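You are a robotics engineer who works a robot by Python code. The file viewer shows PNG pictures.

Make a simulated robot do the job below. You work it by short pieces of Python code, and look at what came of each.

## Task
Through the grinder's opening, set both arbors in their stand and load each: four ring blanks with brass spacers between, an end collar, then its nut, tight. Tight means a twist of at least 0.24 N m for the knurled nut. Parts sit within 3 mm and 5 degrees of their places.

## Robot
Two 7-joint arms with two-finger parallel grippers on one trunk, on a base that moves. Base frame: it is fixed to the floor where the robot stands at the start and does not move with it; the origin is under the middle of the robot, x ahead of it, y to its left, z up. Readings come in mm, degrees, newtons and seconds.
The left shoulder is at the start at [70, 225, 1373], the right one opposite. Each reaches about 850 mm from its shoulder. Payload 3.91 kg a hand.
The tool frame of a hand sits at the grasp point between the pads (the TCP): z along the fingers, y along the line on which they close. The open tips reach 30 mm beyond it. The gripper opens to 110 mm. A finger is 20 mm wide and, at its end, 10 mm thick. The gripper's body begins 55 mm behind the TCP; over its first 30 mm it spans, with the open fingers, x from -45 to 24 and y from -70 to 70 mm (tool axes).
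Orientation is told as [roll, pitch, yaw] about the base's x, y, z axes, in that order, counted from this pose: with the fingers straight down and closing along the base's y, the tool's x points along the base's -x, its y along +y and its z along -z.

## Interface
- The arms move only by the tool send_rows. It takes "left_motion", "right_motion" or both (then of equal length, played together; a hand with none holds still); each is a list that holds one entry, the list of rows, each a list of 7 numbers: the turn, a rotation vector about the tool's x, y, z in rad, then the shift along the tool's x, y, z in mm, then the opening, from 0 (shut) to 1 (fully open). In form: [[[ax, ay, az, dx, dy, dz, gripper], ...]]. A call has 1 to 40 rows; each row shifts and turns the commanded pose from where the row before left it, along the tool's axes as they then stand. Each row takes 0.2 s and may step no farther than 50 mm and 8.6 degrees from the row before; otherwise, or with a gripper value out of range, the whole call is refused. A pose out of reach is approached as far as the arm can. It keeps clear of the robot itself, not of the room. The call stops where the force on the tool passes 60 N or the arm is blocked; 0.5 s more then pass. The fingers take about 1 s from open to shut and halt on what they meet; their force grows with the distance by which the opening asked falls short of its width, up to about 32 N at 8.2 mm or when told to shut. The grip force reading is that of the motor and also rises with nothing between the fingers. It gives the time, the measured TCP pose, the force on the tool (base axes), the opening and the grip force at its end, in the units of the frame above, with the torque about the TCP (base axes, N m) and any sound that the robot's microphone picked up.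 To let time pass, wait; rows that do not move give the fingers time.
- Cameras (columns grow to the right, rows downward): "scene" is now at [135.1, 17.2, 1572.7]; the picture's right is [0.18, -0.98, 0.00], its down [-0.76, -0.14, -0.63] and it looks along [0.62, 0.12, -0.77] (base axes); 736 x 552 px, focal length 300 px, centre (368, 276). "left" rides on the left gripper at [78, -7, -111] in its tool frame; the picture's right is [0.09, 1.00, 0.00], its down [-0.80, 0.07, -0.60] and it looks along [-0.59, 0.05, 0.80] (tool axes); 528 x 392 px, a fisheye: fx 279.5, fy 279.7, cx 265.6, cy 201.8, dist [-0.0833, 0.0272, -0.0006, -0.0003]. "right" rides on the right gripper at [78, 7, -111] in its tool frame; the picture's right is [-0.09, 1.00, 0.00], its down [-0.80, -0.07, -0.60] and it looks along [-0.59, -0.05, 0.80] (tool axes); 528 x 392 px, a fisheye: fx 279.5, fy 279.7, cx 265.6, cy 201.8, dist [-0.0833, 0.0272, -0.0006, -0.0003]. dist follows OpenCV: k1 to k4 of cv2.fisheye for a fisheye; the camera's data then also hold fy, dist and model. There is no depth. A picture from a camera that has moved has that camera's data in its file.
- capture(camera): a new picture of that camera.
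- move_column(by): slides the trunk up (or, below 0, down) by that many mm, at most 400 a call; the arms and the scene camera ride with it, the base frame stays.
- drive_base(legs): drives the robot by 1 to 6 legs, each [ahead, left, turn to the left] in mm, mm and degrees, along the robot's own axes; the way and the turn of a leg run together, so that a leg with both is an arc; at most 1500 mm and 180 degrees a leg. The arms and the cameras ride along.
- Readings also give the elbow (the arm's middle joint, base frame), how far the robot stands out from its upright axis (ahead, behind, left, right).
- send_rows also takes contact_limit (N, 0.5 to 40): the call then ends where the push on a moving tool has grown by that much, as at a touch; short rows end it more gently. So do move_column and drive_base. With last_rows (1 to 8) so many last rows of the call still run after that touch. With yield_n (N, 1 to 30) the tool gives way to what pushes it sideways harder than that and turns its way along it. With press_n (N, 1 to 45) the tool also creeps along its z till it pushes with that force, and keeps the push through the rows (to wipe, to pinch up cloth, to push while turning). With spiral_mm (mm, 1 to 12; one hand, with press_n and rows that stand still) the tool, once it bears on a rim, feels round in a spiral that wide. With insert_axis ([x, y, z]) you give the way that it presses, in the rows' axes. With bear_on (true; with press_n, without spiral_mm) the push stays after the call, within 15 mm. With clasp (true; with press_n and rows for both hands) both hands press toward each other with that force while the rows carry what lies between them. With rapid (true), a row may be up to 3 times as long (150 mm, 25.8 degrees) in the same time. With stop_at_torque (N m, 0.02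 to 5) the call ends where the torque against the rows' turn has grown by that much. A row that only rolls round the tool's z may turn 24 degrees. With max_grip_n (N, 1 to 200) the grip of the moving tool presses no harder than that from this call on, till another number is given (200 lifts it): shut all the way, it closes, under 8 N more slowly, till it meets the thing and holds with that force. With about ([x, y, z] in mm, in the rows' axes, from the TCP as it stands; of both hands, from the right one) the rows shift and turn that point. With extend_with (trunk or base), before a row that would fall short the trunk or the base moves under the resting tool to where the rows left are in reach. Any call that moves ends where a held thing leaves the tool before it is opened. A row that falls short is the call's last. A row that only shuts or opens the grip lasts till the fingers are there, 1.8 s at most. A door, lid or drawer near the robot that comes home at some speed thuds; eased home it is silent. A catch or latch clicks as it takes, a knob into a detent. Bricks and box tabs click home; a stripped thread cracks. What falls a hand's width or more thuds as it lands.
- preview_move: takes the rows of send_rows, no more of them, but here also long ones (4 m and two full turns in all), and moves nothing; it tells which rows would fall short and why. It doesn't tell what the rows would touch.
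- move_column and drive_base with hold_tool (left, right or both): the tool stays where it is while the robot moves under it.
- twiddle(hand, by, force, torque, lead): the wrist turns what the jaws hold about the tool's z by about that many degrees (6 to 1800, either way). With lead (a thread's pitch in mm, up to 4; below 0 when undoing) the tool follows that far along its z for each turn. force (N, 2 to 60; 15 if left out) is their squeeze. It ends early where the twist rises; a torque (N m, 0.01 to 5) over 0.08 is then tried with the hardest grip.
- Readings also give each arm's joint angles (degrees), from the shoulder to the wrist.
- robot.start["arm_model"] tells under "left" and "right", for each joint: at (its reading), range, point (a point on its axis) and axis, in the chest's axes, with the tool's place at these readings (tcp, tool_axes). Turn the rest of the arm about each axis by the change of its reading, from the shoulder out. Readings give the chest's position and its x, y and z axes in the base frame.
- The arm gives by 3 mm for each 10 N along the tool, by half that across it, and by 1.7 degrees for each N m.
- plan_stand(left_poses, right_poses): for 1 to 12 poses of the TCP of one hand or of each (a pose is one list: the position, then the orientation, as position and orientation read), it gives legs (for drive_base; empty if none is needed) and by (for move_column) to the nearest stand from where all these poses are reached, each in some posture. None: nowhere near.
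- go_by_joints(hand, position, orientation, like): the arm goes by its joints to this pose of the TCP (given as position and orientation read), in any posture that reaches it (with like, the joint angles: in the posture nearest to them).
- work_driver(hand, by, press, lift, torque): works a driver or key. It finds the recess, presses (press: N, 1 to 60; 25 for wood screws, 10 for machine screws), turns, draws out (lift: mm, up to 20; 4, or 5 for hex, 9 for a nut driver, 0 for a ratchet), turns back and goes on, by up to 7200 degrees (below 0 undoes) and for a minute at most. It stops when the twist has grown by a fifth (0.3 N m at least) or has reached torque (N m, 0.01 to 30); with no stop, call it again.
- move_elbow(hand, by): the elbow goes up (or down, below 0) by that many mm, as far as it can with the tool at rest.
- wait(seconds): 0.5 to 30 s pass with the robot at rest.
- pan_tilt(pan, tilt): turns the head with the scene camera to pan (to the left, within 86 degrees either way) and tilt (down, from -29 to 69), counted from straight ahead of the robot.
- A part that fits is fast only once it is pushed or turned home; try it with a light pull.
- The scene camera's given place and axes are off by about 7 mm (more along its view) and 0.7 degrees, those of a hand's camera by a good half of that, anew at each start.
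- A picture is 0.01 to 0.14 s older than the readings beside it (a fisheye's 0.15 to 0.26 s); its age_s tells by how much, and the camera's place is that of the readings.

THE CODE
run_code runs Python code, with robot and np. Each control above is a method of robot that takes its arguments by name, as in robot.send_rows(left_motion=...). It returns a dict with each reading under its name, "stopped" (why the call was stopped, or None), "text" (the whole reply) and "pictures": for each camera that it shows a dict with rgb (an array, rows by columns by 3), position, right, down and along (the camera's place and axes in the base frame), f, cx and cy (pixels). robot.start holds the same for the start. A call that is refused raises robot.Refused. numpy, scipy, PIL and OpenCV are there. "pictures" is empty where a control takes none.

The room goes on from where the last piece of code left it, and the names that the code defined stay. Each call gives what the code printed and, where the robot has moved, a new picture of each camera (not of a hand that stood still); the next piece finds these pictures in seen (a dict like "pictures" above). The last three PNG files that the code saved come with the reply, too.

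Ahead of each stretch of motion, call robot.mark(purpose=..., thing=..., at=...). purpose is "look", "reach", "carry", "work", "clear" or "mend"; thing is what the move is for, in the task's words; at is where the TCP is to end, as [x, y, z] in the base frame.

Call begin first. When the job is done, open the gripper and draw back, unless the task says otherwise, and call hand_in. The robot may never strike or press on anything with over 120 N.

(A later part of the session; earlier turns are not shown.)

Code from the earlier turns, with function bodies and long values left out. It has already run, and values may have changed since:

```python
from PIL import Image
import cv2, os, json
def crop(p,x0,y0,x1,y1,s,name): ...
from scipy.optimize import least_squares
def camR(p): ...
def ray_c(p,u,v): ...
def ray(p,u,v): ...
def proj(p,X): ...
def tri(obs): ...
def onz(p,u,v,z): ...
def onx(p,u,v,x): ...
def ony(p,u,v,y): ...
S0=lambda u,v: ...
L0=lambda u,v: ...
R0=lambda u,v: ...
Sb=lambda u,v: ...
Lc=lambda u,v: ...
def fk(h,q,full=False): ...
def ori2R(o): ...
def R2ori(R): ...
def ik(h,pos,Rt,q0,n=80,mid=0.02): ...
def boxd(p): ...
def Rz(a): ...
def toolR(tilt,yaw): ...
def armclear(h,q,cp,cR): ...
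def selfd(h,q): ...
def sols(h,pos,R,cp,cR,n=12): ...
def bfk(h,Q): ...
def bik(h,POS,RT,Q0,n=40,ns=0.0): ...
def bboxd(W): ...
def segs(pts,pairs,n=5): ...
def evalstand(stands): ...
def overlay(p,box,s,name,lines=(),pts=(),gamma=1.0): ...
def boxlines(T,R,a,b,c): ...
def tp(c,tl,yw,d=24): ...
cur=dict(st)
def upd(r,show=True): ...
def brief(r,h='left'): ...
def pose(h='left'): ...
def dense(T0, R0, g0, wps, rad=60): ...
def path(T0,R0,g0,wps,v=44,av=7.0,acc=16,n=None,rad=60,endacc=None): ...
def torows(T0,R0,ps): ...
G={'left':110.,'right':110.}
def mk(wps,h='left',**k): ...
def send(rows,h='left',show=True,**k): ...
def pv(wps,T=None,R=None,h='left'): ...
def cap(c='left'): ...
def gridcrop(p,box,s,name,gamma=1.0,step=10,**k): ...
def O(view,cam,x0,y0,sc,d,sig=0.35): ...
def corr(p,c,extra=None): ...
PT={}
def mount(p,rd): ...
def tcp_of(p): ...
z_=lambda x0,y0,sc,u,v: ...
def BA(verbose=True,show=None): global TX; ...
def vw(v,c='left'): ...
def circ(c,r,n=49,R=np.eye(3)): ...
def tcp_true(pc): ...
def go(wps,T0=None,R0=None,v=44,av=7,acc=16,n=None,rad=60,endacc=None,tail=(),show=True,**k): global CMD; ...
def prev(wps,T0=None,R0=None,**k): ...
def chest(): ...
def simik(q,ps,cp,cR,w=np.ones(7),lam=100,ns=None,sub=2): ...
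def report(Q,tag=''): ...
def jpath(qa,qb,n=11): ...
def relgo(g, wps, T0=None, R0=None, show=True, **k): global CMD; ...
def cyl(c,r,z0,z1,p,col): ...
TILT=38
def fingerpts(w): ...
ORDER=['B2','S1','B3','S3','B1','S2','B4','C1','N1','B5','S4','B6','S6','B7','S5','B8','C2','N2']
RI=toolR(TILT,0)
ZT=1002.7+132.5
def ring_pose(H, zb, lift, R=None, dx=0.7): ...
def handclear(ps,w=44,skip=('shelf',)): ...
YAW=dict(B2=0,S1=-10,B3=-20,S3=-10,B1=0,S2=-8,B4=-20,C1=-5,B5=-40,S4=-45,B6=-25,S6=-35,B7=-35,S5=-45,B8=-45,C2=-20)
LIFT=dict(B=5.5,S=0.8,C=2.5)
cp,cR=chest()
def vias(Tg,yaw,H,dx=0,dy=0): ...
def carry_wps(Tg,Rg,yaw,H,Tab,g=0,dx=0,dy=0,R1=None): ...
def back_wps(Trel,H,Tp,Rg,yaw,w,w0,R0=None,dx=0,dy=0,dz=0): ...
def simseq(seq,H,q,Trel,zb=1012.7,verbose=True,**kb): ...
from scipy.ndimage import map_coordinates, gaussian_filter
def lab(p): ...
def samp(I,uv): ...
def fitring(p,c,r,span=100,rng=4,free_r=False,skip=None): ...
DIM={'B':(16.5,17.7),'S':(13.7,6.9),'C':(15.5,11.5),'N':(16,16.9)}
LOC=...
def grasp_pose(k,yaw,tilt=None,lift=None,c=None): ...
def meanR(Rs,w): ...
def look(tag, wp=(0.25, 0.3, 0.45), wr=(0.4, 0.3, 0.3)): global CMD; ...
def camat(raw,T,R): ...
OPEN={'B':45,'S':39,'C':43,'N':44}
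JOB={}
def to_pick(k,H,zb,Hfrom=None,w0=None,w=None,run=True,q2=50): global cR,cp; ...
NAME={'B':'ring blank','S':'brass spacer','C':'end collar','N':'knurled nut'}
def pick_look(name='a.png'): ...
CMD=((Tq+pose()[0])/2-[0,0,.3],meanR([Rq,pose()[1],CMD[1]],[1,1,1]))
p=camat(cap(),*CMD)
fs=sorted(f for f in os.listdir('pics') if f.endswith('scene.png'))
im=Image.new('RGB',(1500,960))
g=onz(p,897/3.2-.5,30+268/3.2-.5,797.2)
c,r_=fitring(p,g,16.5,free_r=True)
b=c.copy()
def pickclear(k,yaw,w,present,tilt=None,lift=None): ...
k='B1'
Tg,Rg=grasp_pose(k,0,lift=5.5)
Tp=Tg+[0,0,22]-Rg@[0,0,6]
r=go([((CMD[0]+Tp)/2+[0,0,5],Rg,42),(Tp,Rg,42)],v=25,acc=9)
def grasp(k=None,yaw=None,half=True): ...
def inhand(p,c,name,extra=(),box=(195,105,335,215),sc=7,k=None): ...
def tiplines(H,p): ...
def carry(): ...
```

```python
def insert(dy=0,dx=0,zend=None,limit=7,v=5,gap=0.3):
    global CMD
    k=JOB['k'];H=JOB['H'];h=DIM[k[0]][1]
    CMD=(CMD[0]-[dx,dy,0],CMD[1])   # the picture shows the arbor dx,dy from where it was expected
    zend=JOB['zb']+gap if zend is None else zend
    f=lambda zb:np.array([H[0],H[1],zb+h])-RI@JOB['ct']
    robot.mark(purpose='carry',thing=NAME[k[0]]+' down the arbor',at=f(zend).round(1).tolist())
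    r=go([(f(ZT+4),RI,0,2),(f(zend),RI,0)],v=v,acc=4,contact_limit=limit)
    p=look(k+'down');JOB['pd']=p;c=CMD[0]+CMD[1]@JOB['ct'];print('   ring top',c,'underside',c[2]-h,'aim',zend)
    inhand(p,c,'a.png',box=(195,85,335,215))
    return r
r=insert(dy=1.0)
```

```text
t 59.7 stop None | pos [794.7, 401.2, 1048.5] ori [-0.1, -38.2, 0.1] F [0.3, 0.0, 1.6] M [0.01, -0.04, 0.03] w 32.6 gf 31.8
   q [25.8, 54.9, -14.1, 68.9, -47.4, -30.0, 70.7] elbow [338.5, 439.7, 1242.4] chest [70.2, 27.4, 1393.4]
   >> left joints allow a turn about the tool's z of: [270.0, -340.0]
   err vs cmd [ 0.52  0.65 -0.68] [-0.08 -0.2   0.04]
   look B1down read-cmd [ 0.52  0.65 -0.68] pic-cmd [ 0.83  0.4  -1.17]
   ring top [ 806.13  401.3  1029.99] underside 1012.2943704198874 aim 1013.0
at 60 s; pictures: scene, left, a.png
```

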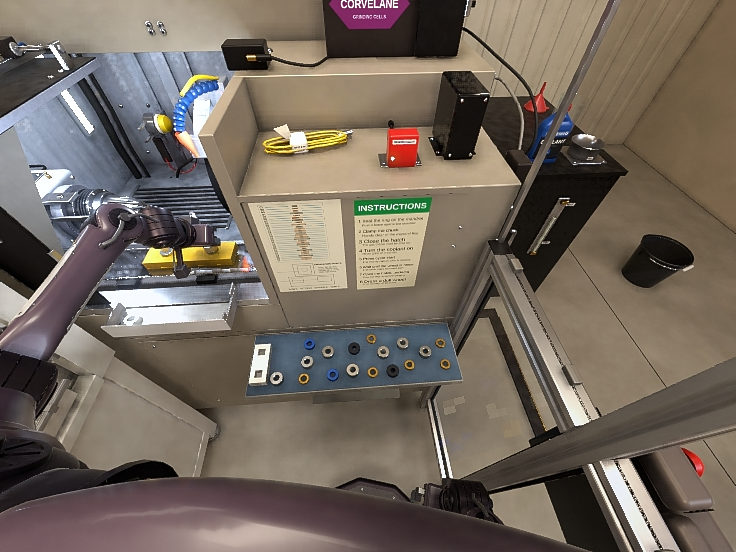

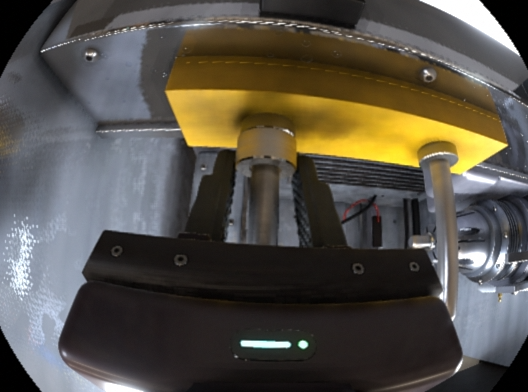

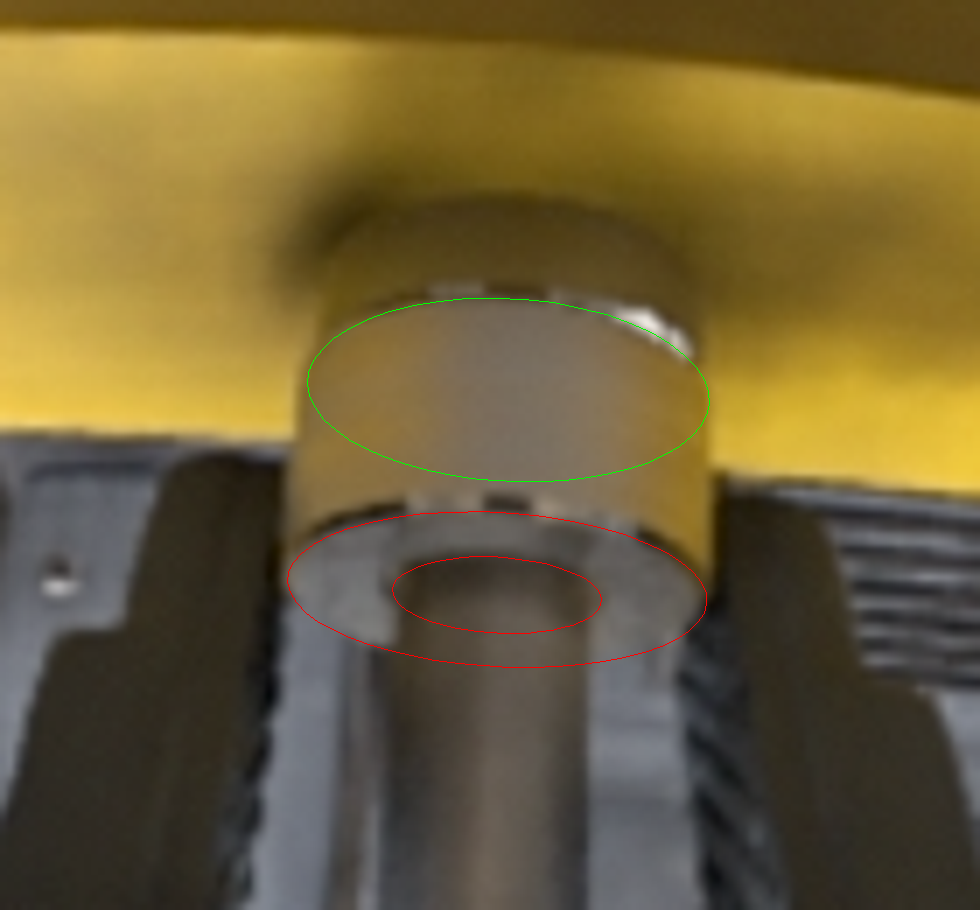

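```python
ZB={'H2':1012.7+17.7,'H1':1012.7}
def to_pick(k,Hn,Hfrom=None,w0=None,w=None,run=True,q2=50):
    global cp,cR
    H=PT[Hn];zb=ZB[Hn]
    cp,cR=chest();w=w or OPEN[k[0]];Hfrom=H if Hfrom is None else PT[Hfrom];lift=LIFT[k[0]]
    Trel,Rrel=CMD;w0=w0 or cur['left_width']+9
    Tg,Rg=grasp_pose(k,YAW[k],lift=lift);Tp=Tg+[0,0,{'B':24,'S':24,'C':24}[k[0]]]-Rg@[0,0,6]
    Tab=ring_pose(H,ZT+12,lift);Tl=ring_pose(H,zb,lift);best=None
    for s_ in (0,12,24,36,50):
        wps=back_wps(Trel,Hfrom,Tp,Rg,YAW[k],w,w0,R0=Rrel,dx=-.7*s_,dy=.5*s_)
        ps=path(Trel,Rrel,w0,wps+[(Tg,Rg,w)],v=14)+path(Tg,Rg,0,carry_wps(Tg,Rg,YAW[k],H,Tab)+[(Tl,RI,0)],v=14)
        Q=simik(cur['left_joint angles'],ps,cp,cR);e=abs(Q[-1,1]-q2)+.03*s_
        if best is None or e<best[0]: best=(e,s_,wps,Q,ps)
    e,s_,wps,Q,ps=best;report(Q,'%s s=%d'%(k,s_));hc=handclear(path(Trel,Rrel,w0,wps,v=14)[5:],w);print('   hand',hc,'pick clearance',pickclear(k,YAW[k],w,LEFT))
    g=G['left'];G['left']=w0;ok=prev(wps+[(Tg,Rg,w)],acc=12);G['left']=g
    if not(run and ok and hc[0]>12): print('NOT RUN');return
    JOB.update(k=k,H=H,Hn=Hn,zb=zb,lift=lift,w=w)
    robot.mark(purpose='reach',thing=NAME[k[0]],at=Tg.round(1).tolist())
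    r=relgo(w0,wps,acc=12,endacc=8)
    pick_look()
LEFT=[k for k in ORDER if k!='B1']
to_pick('S1','H2')
```

```text
S1 s=50 end [ 27.  53. -10.  68. -50. -33.  68.] min margin 9 j5 max j2 71 clear 150 elbow [ 341.  435. 1238.]
   hand (39, 'tray', [537.0, 276.0, 1035.0]) pick clearance (np.float64(18.425849909992955), 'B3')
18 every row is in reach
t 64.6 stop None | pos [502.4, 169.0, 839.1] ori [0.4, -37.8, -10.1] F [0.1, -0.3, -0.2] M [0.02, 0.01, 0.0] w 39.3 gf 0.0
   q [-23.8, 31.7, -25.4, 101.0, 13.5, -36.2, 34.1] elbow [143.1, 393.5, 1150.6] chest [69.3, 26.1, 1394.6]
   >> left joints allow a turn about the tool's z of: [290.0, -110.0]
   err vs cmd [ 0.24 -0.47  0.27] [0.35 0.14 0.15]
   look S1pre read-cmd [ 0.24 -0.47  0.27] pic-cmd [ 0.04  1.5  -0.62]
   fit S1 [517.13 166.24 786.4 ] shift [ 0.21 -0.62  0.  ]
at 65 s; pictures: scene, left, a.png
```

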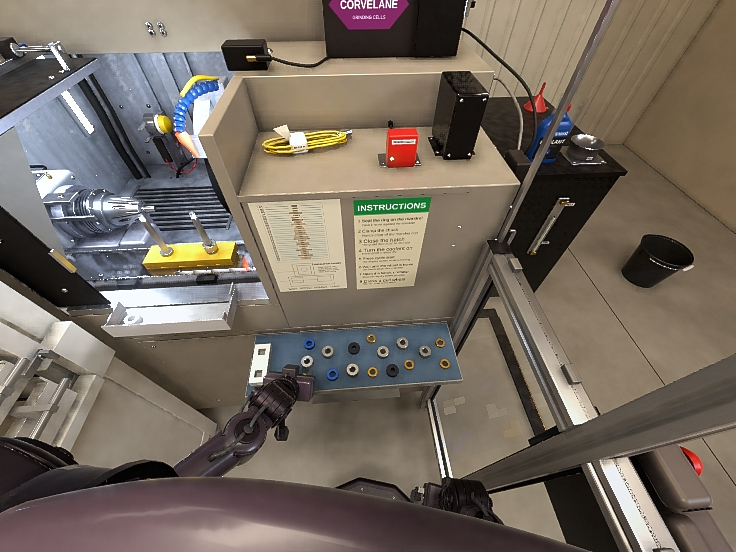

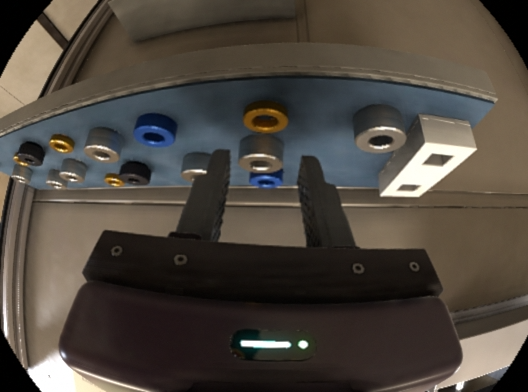

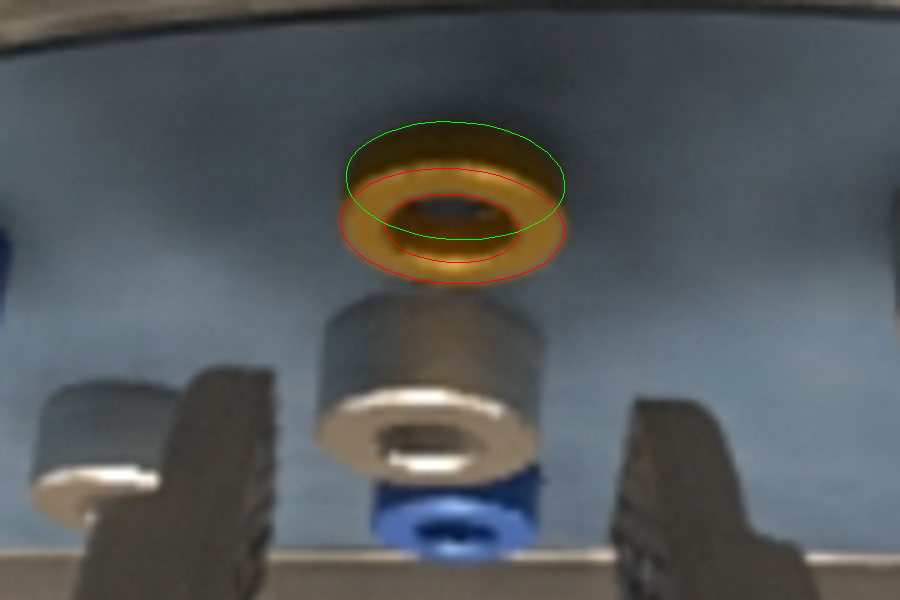

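```python
JOB['lift']=LIFT['S']=0.4
ok=grasp();inhand(JOB['pg'],JOB['cg'],'a.png',box=(205,115,325,205),sc=9)
```

```text
t 66.4 stop None | pos [505.9, 168.0, 810.3] ori [-0.2, -38.4, -9.8] F [-0.4, -0.1, 2.5] M [0.03, -0.04, -0.01] w 26.6 gf 32.3
   q [-21.1, 29.2, -26.6, 94.0, 13.3, -31.5, 34.1] elbow [143.2, 379.6, 1140.6] chest [69.1, 26.1, 1394.6]
   >> left joints allow a turn about the tool's z of: [290.0, -110.0]
   err vs cmd [ 0.05 -0.23  0.6 ] [-0.22 -0.37  0.08]
   look S1grip read-cmd [ 0.05 -0.23  0.6 ] pic-cmd [ 0.49  1.03 -0.11]
   grip ok True
at 66 s; pictures: scene, left, a.png
```

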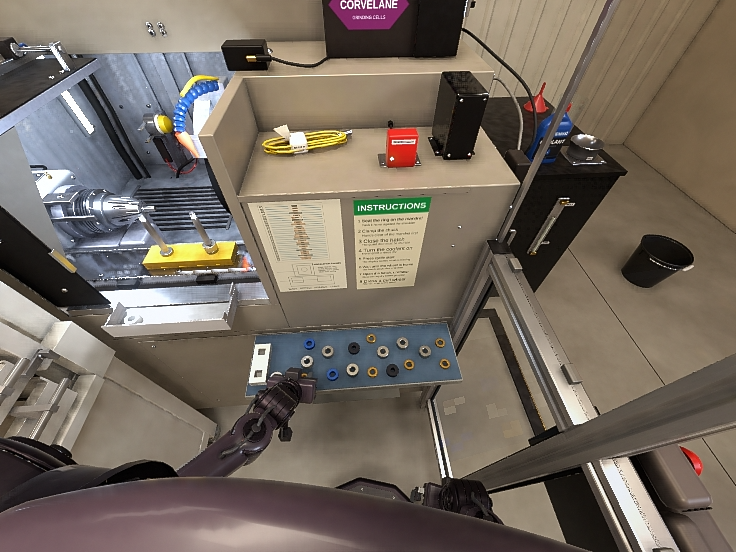

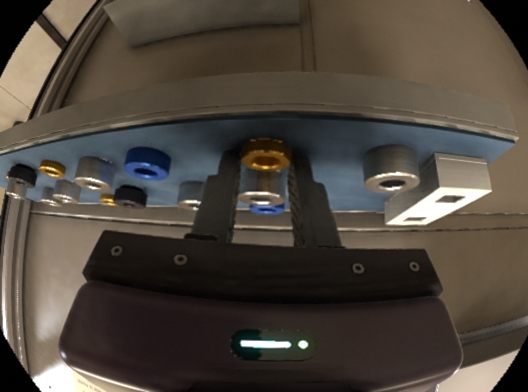

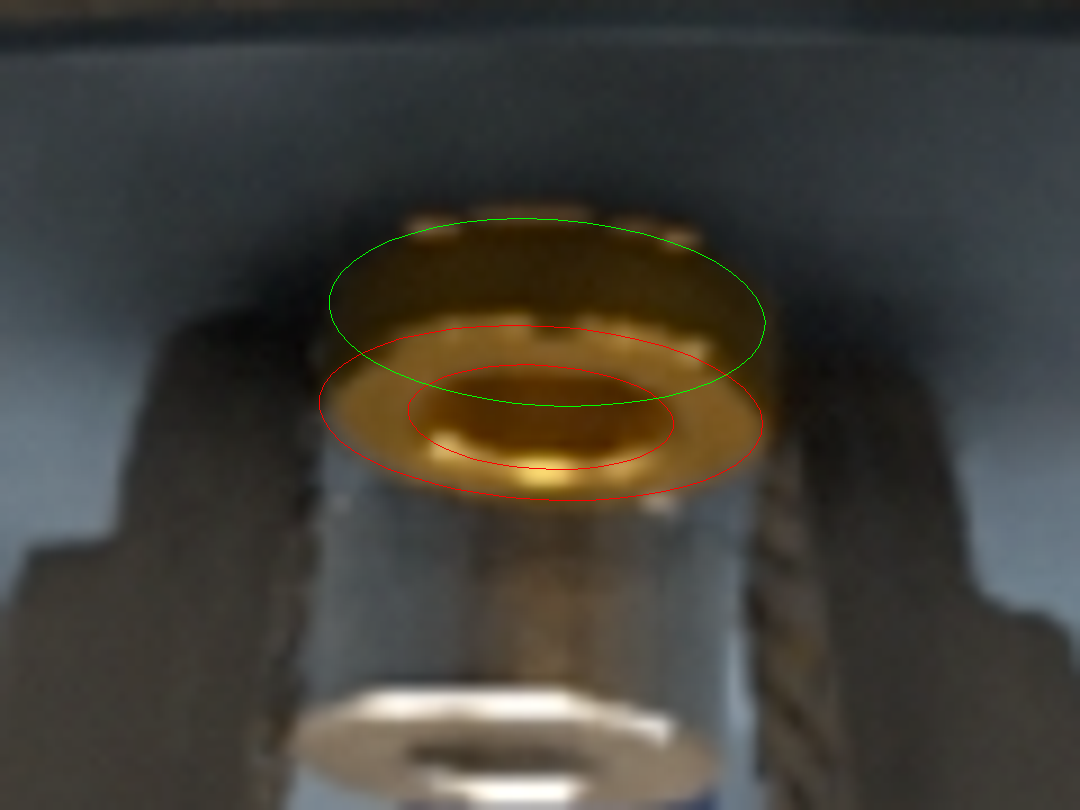

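```python
LIFT['S']=0.9
def fitshaft(p,H,z0=1085,z1=1113):
    # sideways offset of the shaft from its silhouette edges
    I=lab(p);g=np.arange(-4,4.01,.1);S=[]
    for dy in g:
        s_=0
        for L,_ in cyl(np.array(H)+[0,dy,0],7.85,z0,z1,p,0):
            uv=proj(p,L);s_+=np.sqrt(np.linalg.norm(samp(I,uv+[.8,0])-samp(I,uv-[.8,0]),axis=1)).mean()
        S.append(s_)
    return g[int(np.argmax(S))]
def carry(dc=(0,0,0)):
    k=JOB['k'];H=JOB['H'];Tg,Rg=CMD
    JOB['ct']=Rg.T@(JOB['cg']+dc-Tg);JOB['ct'][1]=0
    Tab=np.array([H[0],H[1],ZT+10+DIM[k[0]][1]])-RI@JOB['ct']
    wps=carry_wps(Tg,JOB['Rg'],YAW[k],H,Tab)
    hc=handclear(path(*CMD,0,wps,v=14)[7:],36);print('   hand',hc)
    if not prev(wps+[(Tab-[0,0,ZT+10-JOB['zb']],RI,0)],acc=10) or hc[0]<12: print('NOT RUN');return False
    robot.mark(purpose='carry',thing=NAME[k[0]]+' to the arbor',at=(Tab-[0,0,ZT+10-JOB['zb']]).round(1).tolist())
    r=go(wps,acc=10,endacc=7)
    p=look(k+'above');JOB['pa']=p;JOB['dy']=fitshaft(p,H,max(1085,min(JOB['zb']+3,1105)));print('   shaft dy',JOB['dy'])
    inhand(p,CMD[0]+CMD[1]@JOB['ct'],'b.png',tiplines(H+[0,JOB['dy'],0],p),box=(195,65,335,205))
    return True
print(fitshaft(JOB['pa'],PT['H2']))
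carry()
```

```text
1.3000000000000043
   hand (43, 'side', [608.0, 305.0, 1093.0])
21 every row is in reach
t 70.6 stop None | pos [795.6, 399.3, 1174.4] ori [0.3, -37.9, -0.5] F [0.0, -0.5, -0.4] M [0.0, 0.03, -0.02] w 26.6 gf 31.8
   q [39.1, 59.4, -12.3, 73.8, -68.3, -34.7, 82.3] elbow [360.5, 447.2, 1282.6] chest [71.6, 28.1, 1392.5]
   >> left joints allow a turn about the tool's z of: [270.0, -350.0]
   err vs cmd [ 1.06 -1.65 -1.18] [ 0.24  0.1  -0.32]
   look S1above read-cmd [ 1.06 -1.65 -1.18] pic-cmd [ 0.84 -0.56 -0.97]
   shaft dy -0.4999999999999969
at 71 s; pictures: scene, left, b.png
```

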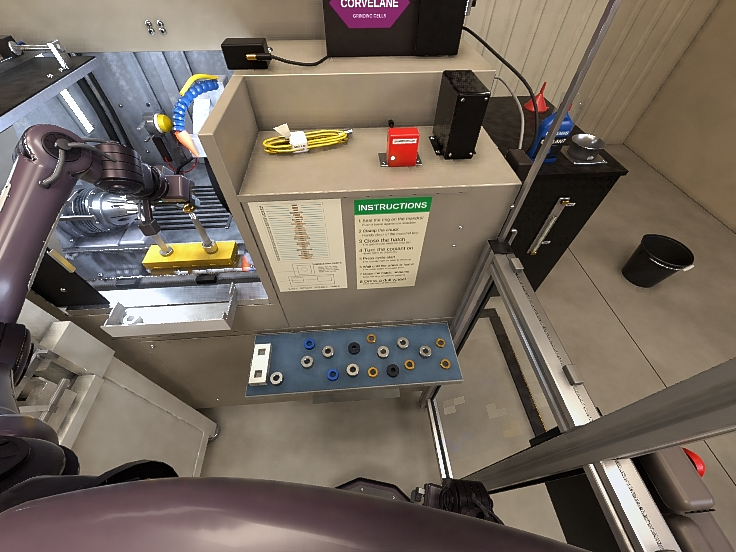

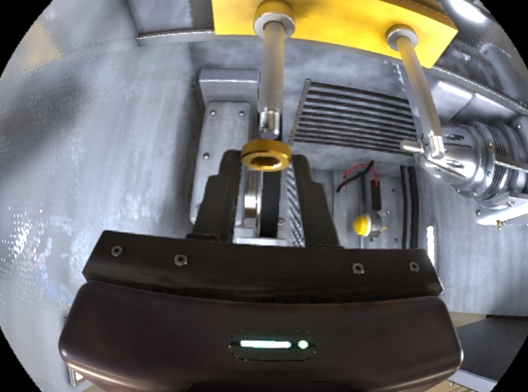

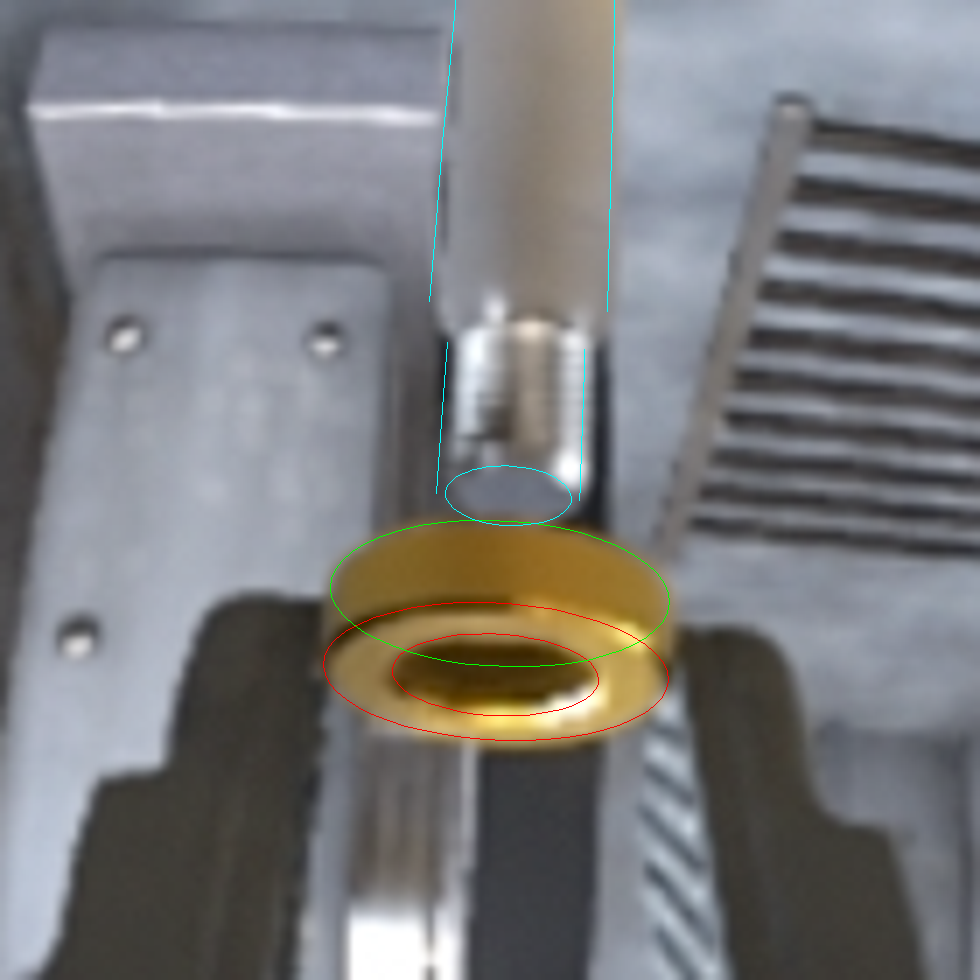

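```python
from scipy.optimize import minimize
def fitstand(p):
    # camera shift that lays the stand's top edges on the yellow outline
    I=gaussian_filter(cv2.cvtColor(p['rgb'],cv2.COLOR_RGB2LAB)[...,2].astype(float),.7)
    ctr=np.mean([PT[k] for k in('sFL','sFR','sBL','sBR')],0);X=[];N=[]
    for a,b,n in (('sBR','sBL',50),('sFR','sBR',20),('sFL','sBL',20)):
        t=PT[b]-PT[a];t/=np.linalg.norm(t);nn=np.cross(t,[0,0,1]);nn*=np.sign(nn@(PT[a]-ctr))
        X.append(np.linspace(PT[a]+2*t,PT[b]-2*t,n));N.append(np.tile(nn,(n,1)))
    X=np.vstack(X);N=np.vstack(N);uv=proj(p,X);n2=proj(p,X+.1*N)-uv;t2=proj(p,X+.1*np.cross(N,[0,0,1]))-uv;t2/=np.linalg.norm(t2,axis=1)[:,None]
    n2-=t2*(n2*t2).sum(1)[:,None];n2/=np.linalg.norm(n2,axis=1)[:,None]
    ss=np.arange(-6,6.01,.2);keep=[];tg=[]
    for i in range(len(X)):
        q=uv[i]+ss[:,None]*n2[i]
        if q[:,1].min()<1 or np.hypot(*(q-[264,196]).T).max()>280: continue
        pr=map_coordinates(I,[q[:,1],q[:,0]],order=1);a,b=pr[:8].mean(),pr[-8:].mean()
        if a<165 or b>135: continue
        j=np.argmax(pr<(a+b)/2);sj=ss[j-1]+.2*(pr[j-1]-(a+b)/2)/(pr[j-1]-pr[j]);keep.append(i);tg.append(uv[i]+sj*n2[i])
    tg=np.array(tg);f=lambda d:np.r_[((proj(p,X[keep]+d)-tg)*n2[keep]).sum(1)/.6,d/1.2]
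    so=least_squares(f,np.zeros(3),loss='soft_l1');return so.x,len(keep),(so.fun[:-3]*.6).std()
for t in ('5','11'): print(t,fitstand(vw(t)))
print('now',fitstand(JOB['pa']))
JOB['ct']+=RI.T@[0,0,.6]
r=insert(dy=0.3)
print('down',fitstand(JOB['pd']))
```

```text
5 (array([ 0.07, -0.15,  0.01]), 85, np.float64(0.20499253707512333))
11 (array([-0.25, -0.23,  0.17]), 75, np.float64(0.1841065586658009))
now (array([0.34, 0.15, 0.52]), 70, np.float64(0.18784074974910905))
t 75.9 stop None | pos [794.7, 399.8, 1062.3] ori [-0.2, -38.3, 0.2] F [0.7, 1.9, 4.4] M [0.07, -0.09, -0.01] w 26.6 gf 32.6
   q [27.2, 56.5, -15.4, 70.0, -49.1, -29.8, 73.3] elbow [342.6, 444.9, 1251.9] chest [71.3, 27.5, 1392.6]
   >> left joints allow a turn about the tool's z of: [270.0, -340.0]
   err vs cmd [ 0.16 -1.15  1.82] [-0.16 -0.3   0.08]
   look S1down read-cmd [ 0.16 -1.15  1.82] pic-cmd [1.7  0.12 1.96]
   ring top [ 806.44  400.63 1039.06] underside 1032.1595598362187 aim 1030.7
down (array([-0.22,  0.44,  1.02]), 74, np.float64(0.30816797076688723))
at 76 s; pictures: scene, left, a.png
```

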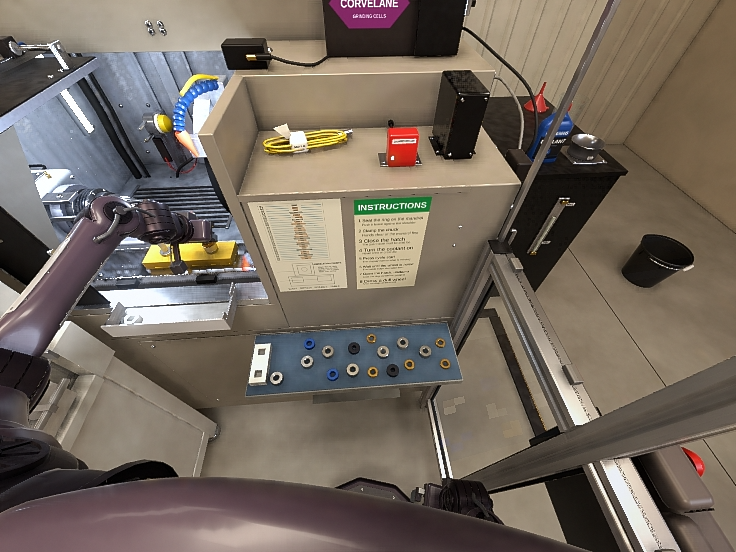

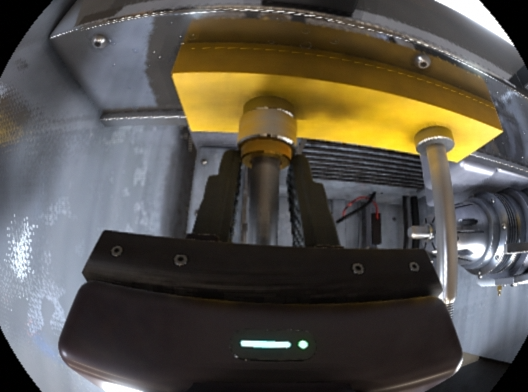

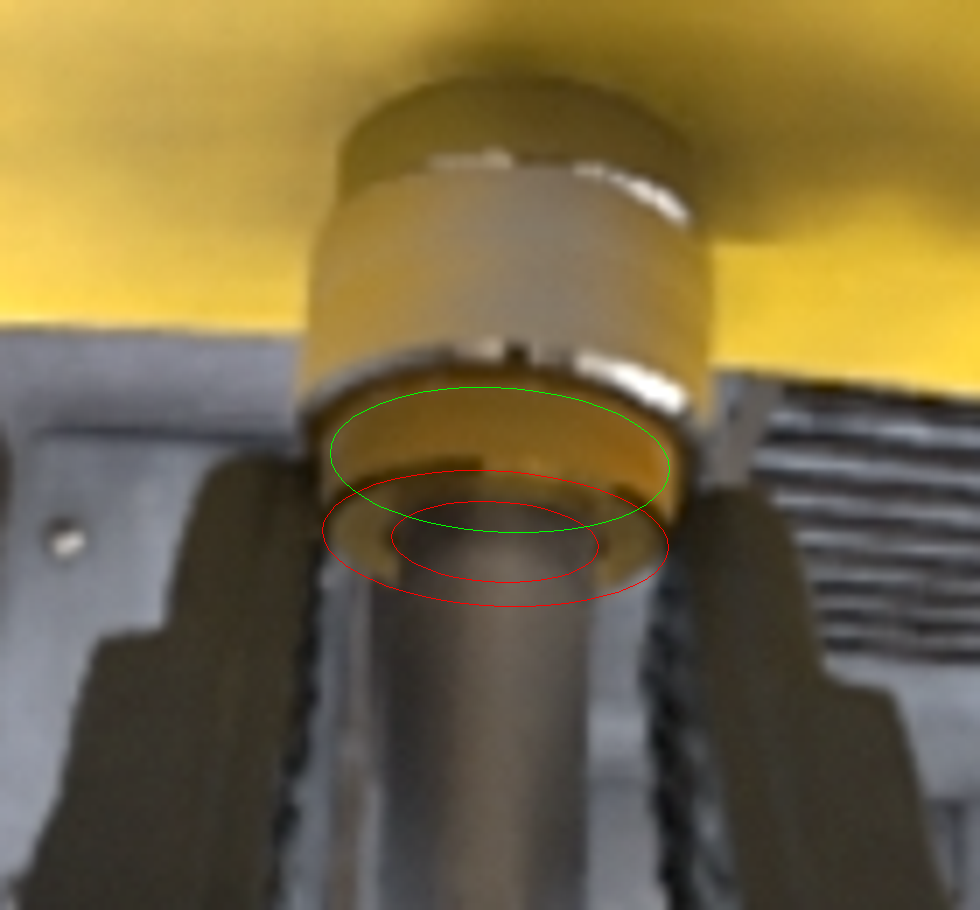

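```python
LEFT.remove('S1');ZB['H2']=1012.7+18+7
for tl in (38,30,22):
  for lf in (5.5,8):
    print(tl,lf,' '.join('%d:%.1f%s/%d'%(y,*pickclear('B2',y,43,LEFT,tl,lf),handclear([(*grasp_pose('B2',y,tl,lf),0)])[0]) for y in (-50,-60,-70,-80)))
def fixstand(p):
    global CMD
    d,n,e=fitstand(p);print('   stand shift',d,n,round(e,2))
    if n>30 and e<.6 and np.abs(d).max()<4: CMD=(CMD[0]-d,CMD[1]);return camat(p,*CMD)
    return p
fixstand(JOB['pd'])
to_pick('B3','H2')
```

```text
38 5.5 -50:0.0holder/57 -60:1.4holder/41 -70:3.0holder/25 -80:7.3holder/10
38 8 -50:0.7holder/57 -60:2.8holder/41 -70:5.1holder/25 -80:8.9holder/10
30 5.5 -50:1.3holder/45 -60:4.1holder/33 -70:6.4holder/25 -80:11.1holder/13
30 8 -50:2.2holder/45 -60:5.2holder/33 -70:8.2holder/25 -80:12.3holder/13
22 5.5 -50:3.3holder/40 -60:6.3holder/38 -70:9.6holder/25 -80:14.6holder/10
22 8 -50:4.1holder/40 -60:7.7holder/38 -70:11.3holder/25 -80:15.7holder/10
   stand shift [-0.22  0.44  1.02] 74 0.31
B3 s=50 end [ 28.  56. -14.  69. -51. -31.  73.] min margin 10 j5 max j2 75 clear 151 elbow [ 343.  443. 1251.]
   hand (34, 'tray', [545.0, 280.0, 1041.0]) pick clearance (np.float64(16.174719332546843), 'B4')
18 every row is in reach
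t 81.3 stop None | pos [544.1, 164.2, 845.3] ori [-0.2, -37.8, -19.9] F [0.7, 1.2, 0.0] M [0.02, 0.0, -0.02] w 44.6 gf 0.1
   q [-18.2, 32.6, -19.9, 97.3, -3.7, -33.1, 34.9] elbow [166.2, 395.4, 1141.8] chest [68.9, 26.1, 1393.5]
   >> left joints allow a turn about the tool's z of: [280.0, -110.0]
   err vs cmd [-2.34 -0.4   1.77] [-0.08  0.24 -0.02]
   look B3pre read-cmd [-2.34 -0.4   1.77] pic-cmd [-2.55 -0.13 -0.55]
   fit B3 [560.79 158.3  797.2 ] shift [ 0.26 -1.17  0.  ]
at 81 s; pictures: scene, left, a.png
```

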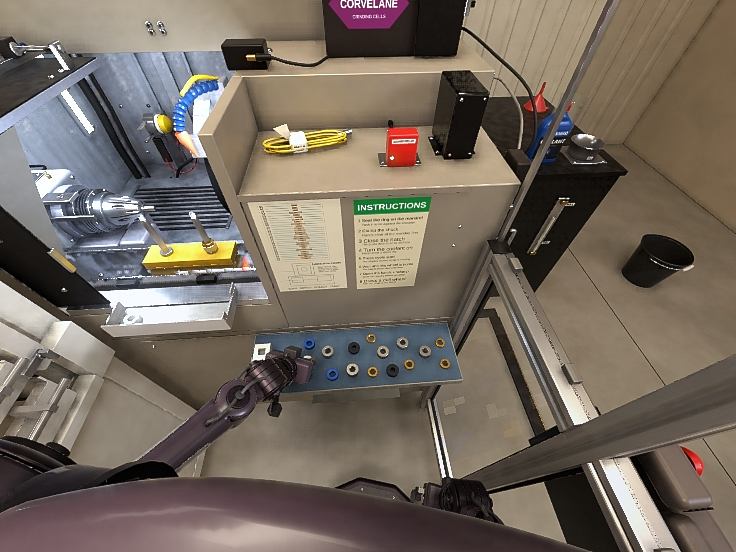

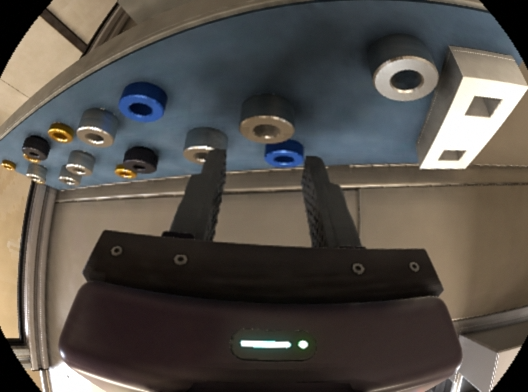

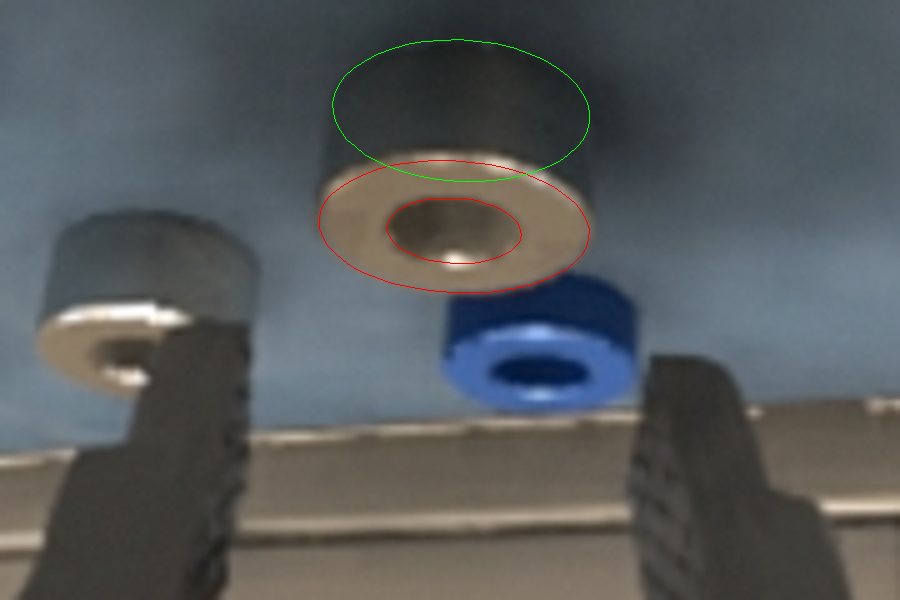

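```python
def carry(dc=(0,0,0)):
    k=JOB['k'];H=JOB['H'];Tg,Rg=CMD;R1=toolR(JOB.get('tilt',TILT),JOB.get('yaw1',0));JOB['R1']=R1
    JOB['ct']=Rg.T@(JOB['cg']+dc-Tg);JOB['ct'][1]=0
    Tab=np.array([H[0],H[1],ZT+10+DIM[k[0]][1]])-R1@JOB['ct']
    wps=carry_wps(Tg,JOB['Rg'],YAW[k],H,Tab,R1=R1)
    hc=handclear(path(*CMD,0,wps,v=14)[7:],36);print('   hand',hc)
    if not prev(wps+[(Tab-[0,0,ZT+10-JOB['zb']],R1,0)],acc=10) or hc[0]<12: print('NOT RUN');return False
    robot.mark(purpose='carry',thing=NAME[k[0]]+' to the arbor',at=(Tab-[0,0,ZT+10-JOB['zb']]).round(1).tolist())
    r=go(wps,acc=10,endacc=7)
    p=fixstand(look(k+'above'));JOB['pa']=p
    inhand(p,CMD[0]+CMD[1]@JOB['ct'],'b.png',tiplines(H,p),box=(195,75,335,195),sc=6)
    return True
def insert(dy=0,dx=0,zend=None,limit=7,v=5,gap=None):
    global CMD
    k=JOB['k'];H=JOB['H'];h=DIM[k[0]][1];R1=JOB['R1'];gap={'B':.4,'S':1.0,'C':.5}[k[0]] if gap is None else gap
    CMD=(CMD[0]-[dx,dy,0],CMD[1])
    zend=JOB['zb']+gap if zend is None else zend
    f=lambda zb:np.array([H[0],H[1],zb+h])-R1@JOB['ct']
    robot.mark(purpose='carry',thing=NAME[k[0]]+' down the arbor',at=f(zend).round(1).tolist())
    r=go([(f(ZT+4),R1,0,2),(f(zend),R1,0)],v=v,acc=4,contact_limit=limit)
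    p=fixstand(look(k+'down'));JOB['pd']=p;c=CMD[0]+CMD[1]@JOB['ct'];print('   ring top',c,'underside %.1f'%(c[2]-h),'seat',JOB['zb'])
    inhand(p,c,'c.png',box=(195,65,335,195),sc=6)
    ok=abs(c[2]-h-JOB['zb'])<2.5
    if ok: LEFT.remove(k);ZB[JOB['Hn']]+={'B':18,'S':7,'C':12}[k[0]]
    print('   seated',ok);return ok
if grasp(): carry()
```

```text
t 83.6 stop None | pos [549.7, 161.3, 814.3] ori [-0.3, -37.7, -19.8] F [-0.2, 0.2, 0.6] M [-0.02, 0.0, 0.02] w 32.8 gf 32.2
   q [-15.0, 30.0, -21.9, 90.0, -2.7, -29.4, 33.2] elbow [174.4, 380.2, 1136.3] chest [69.1, 26.0, 1393.5]
   >> left joints allow a turn about the tool's z of: [280.0, -110.0]
   err vs cmd [-0.17 -0.98 -0.5 ] [-0.12  0.36  0.02]
   look B3grip read-cmd [-0.17 -0.98 -0.5 ] pic-cmd [ 0.33 -0.24 -0.66]
   grip ok True
   hand (43, 'wallR', [608.0, 306.0, 1093.0])
20 every row is in reach
t 87.9 stop None | pos [794.2, 399.1, 1180.1] ori [0.2, -38.2, -0.1] F [-0.1, 0.5, -0.8] M [-0.01, 0.01, -0.01] w 32.8 gf 31.9
   q [39.3, 59.8, -12.0, 74.3, -69.0, -34.8, 83.1] elbow [360.9, 448.7, 1284.1] chest [72.3, 27.3, 1392.6]
   >> left joints allow a turn about the tool's z of: [270.0, -350.0]
   err vs cmd [-0.25 -1.85  0.08] [ 0.16 -0.2   0.02]
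   look B3above read-cmd [-0.25 -1.85  0.08] pic-cmd [0.89 0.52 0.53]
   stand shift [ 0.   -0.26  1.31] 68 0.21
at 88 s; pictures: scene, left, b.png
```

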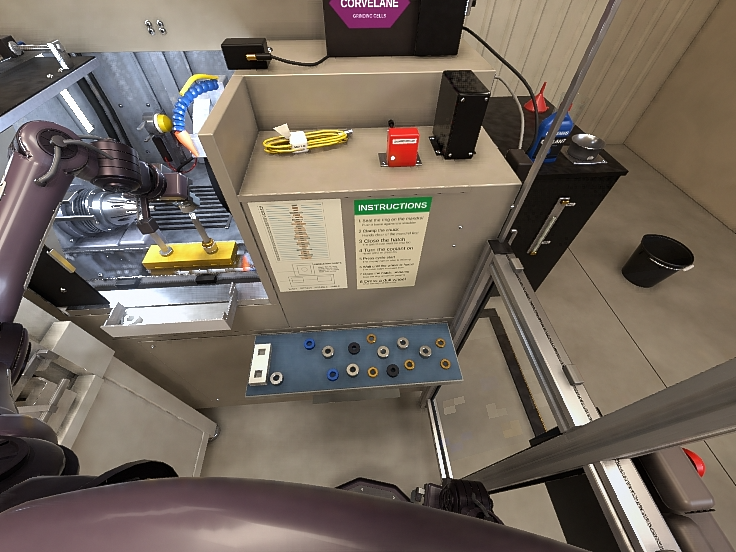

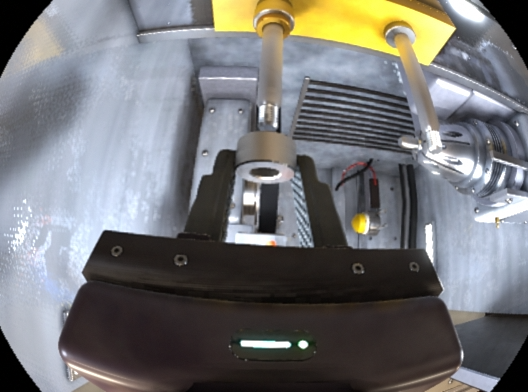

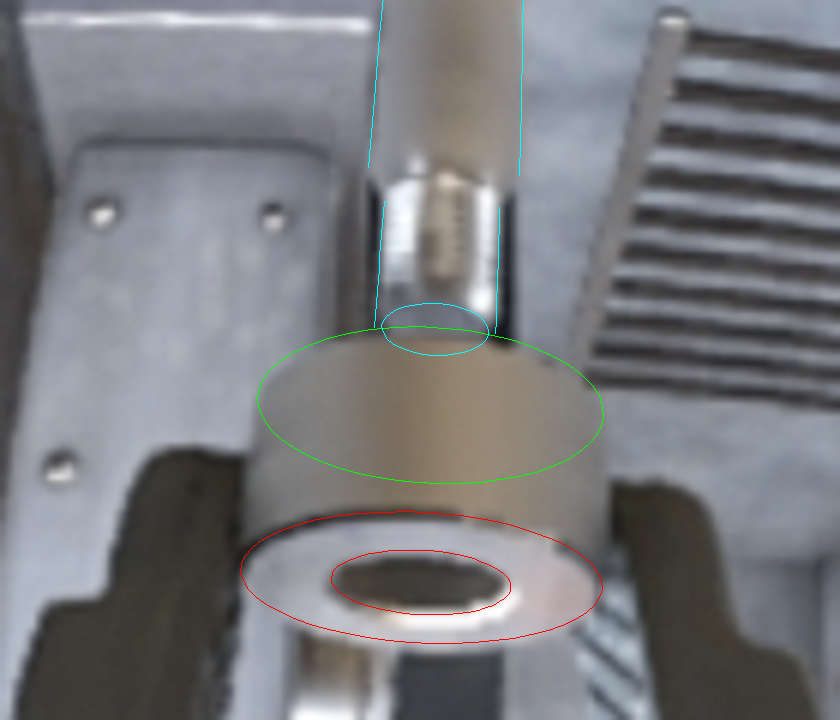

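```python
JOB['ct']+=RI.T@[.3,.3,.6]
if insert(): to_pick('S3','H2')
```

```text
t 92.9 stop None | pos [793.7, 400.1, 1073.5] ori [0.4, -38.2, 0.0] F [0.3, 0.2, 0.2] M [0.02, -0.01, -0.02] w 32.8 gf 31.9
   q [27.6, 57.3, -14.8, 71.5, -51.0, -30.6, 74.7] elbow [340.9, 447.4, 1256.1] chest [72.0, 27.3, 1392.7]
   >> left joints allow a turn about the tool's z of: [270.0, -350.0]
   err vs cmd [-0.45 -0.55  1.18] [ 0.31 -0.2   0.25]
   look B3down read-cmd [-0.45 -0.55  1.18] pic-cmd [1.   0.19 1.11]
   stand shift [-0.29  0.37  0.09] 73 0.16
   ring top [ 806.21  400.57 1056.59] underside 1038.9 seat 1037.7
   seated True
S3 s=50 end [ 26.  51.  -3.  70. -55. -37.  67.] min margin 3 j5 max j2 75 clear 150 elbow [ 344.  430. 1232.]
   hand (45, 'tray', [544.0, 280.0, 1052.0]) pick clearance (np.float64(8.98133934789109), 'N2')
21 every row is in reach
t 98.9 stop None | pos [507.4, -20.9, 840.3] ori [0.0, -37.9, -10.0] F [-0.5, -0.6, 0.3] M [0.0, 0.02, -0.01] w 39.0 gf 0.2
   q [4.5, 18.2, -60.7, 85.8, 35.4, -50.2, 35.4] elbow [240.8, 295.4, 1105.0] chest [69.4, 25.6, 1393.0]
   >> left joints allow a turn about the tool's z of: [350.0, -100.0]
   err vs cmd [-0.99 -0.44  1.37] [0.02 0.1  0.  ]
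   look S3pre read-cmd [-0.99 -0.44  1.37] pic-cmd [-2.36  1.24  1.7 ]
   fit S3 [523.62 -23.57 786.4 ] shift [ 0.48 -0.51  0.  ]
at 99 s; pictures: scene, left, c.png, a.png
```

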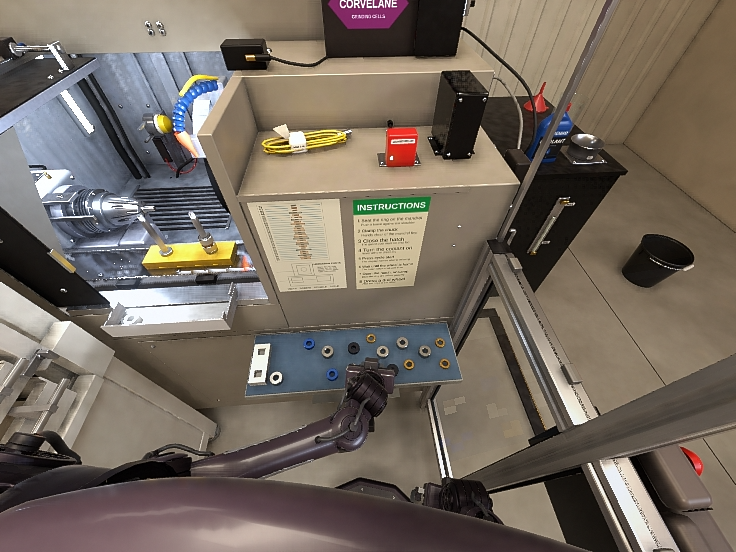

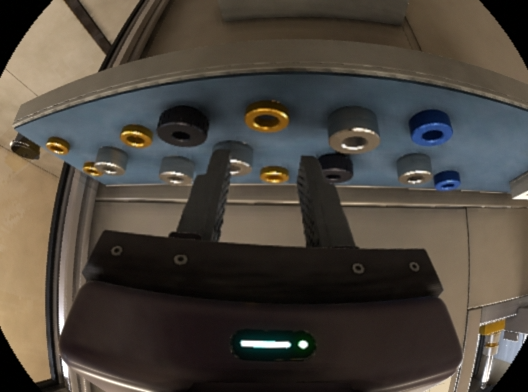

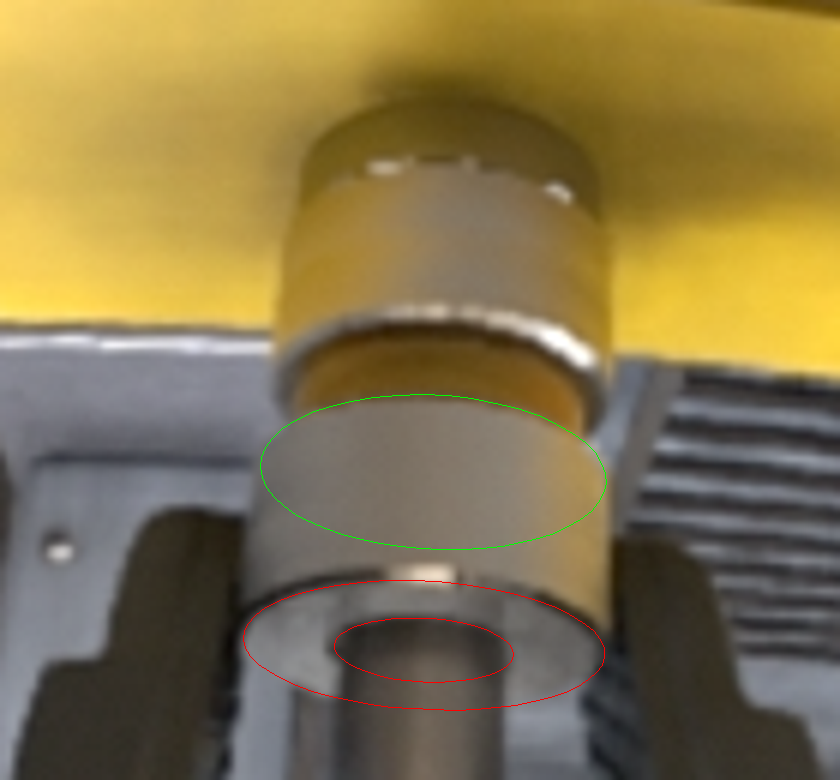

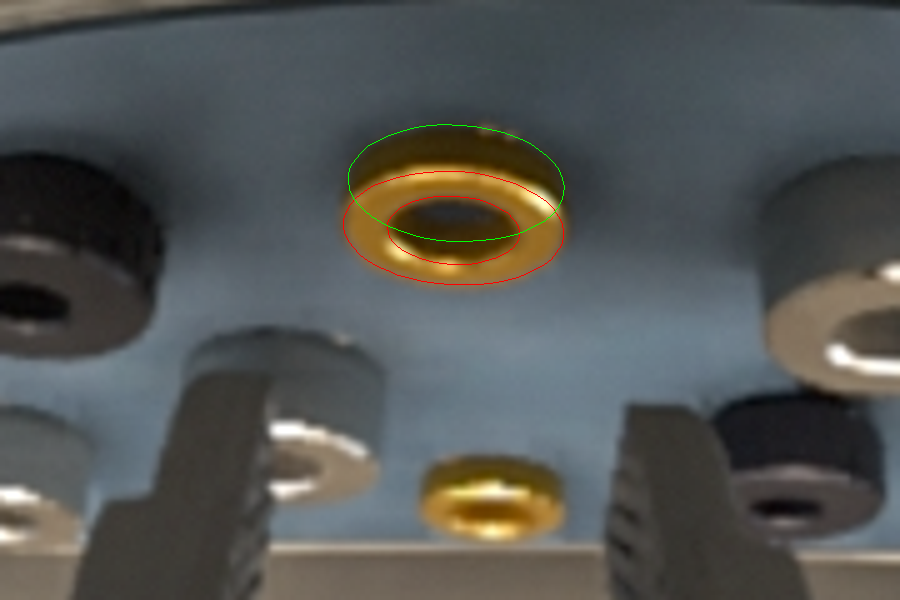

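```python
def refine_inhand():
    p=JOB['pa'];k=JOB['k'];JOB['ct'][1]=0.3;c=CMD[0]+CMD[1]@JOB['ct']
    c2,_=fitring(p,c,DIM[k[0]][0],span=60,rng=3);d=c2-c;f=c-p['position'];sl=-f[2]/np.hypot(*f[:2]);f[2]=0;f/=np.linalg.norm(f);a=d@f
    adj=f*a*.3+[0,0,a*.7*sl];print('   in hand',d,'->',adj)
    if abs(a)<3.5: JOB['ct']=JOB['ct']+CMD[1].T@adj
    inhand(p,CMD[0]+CMD[1]@JOB['ct'],'b.png',tiplines(JOB['H'],p),box=(195,75,335,195),sc=6)
if grasp() and carry(): refine_inhand()
```

```text
t 101.0 stop None | pos [510.7, -21.0, 810.7] ori [0.0, -37.9, -10.0] F [0.7, 0.4, -0.4] M [-0.01, 0.01, 0.02] w 26.5 gf 31.7
   q [4.9, 15.5, -59.4, 78.5, 32.3, -45.6, 37.8] elbow [239.6, 280.6, 1100.9] chest [69.4, 25.6, 1393.0]
   >> left joints allow a turn about the tool's z of: [350.0, -100.0]
   err vs cmd [-1.53  0.56  0.5 ] [ 0.02  0.1  -0.  ]
   look S3grip read-cmd [-1.53  0.56  0.5 ] pic-cmd [-1.1   1.65 -0.31]
   grip ok True
   hand (43, 'side', [606.0, 303.0, 1091.0])
23 every row is in reach
t 106.6 stop None | pos [795.2, 400.3, 1173.7] ori [-0.3, -37.9, 0.1] F [0.3, 0.0, -0.4] M [-0.02, -0.02, 0.01] w 26.5 gf 31.5
   q [38.9, 59.5, -12.0, 73.8, -68.5, -34.3, 82.6] elbow [359.6, 450.0, 1284.9] chest [71.3, 27.4, 1392.4]
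   >> left joints allow a turn about the tool's z of: [270.0, -350.0]
   err vs cmd [ 2.06 -0.65 -2.19] [-0.24  0.1  -0.08]
   look S3above read-cmd [ 2.06 -0.65 -2.19] pic-cmd [ 2.78 -1.16 -1.36]
   stand shift [-0.33  0.86  1.37] 74 0.51
   in hand [-0.28 -0.1   0.  ] -> [-0.08 -0.   -0.08]
at 107 s; pictures: scene, left, b.png
```

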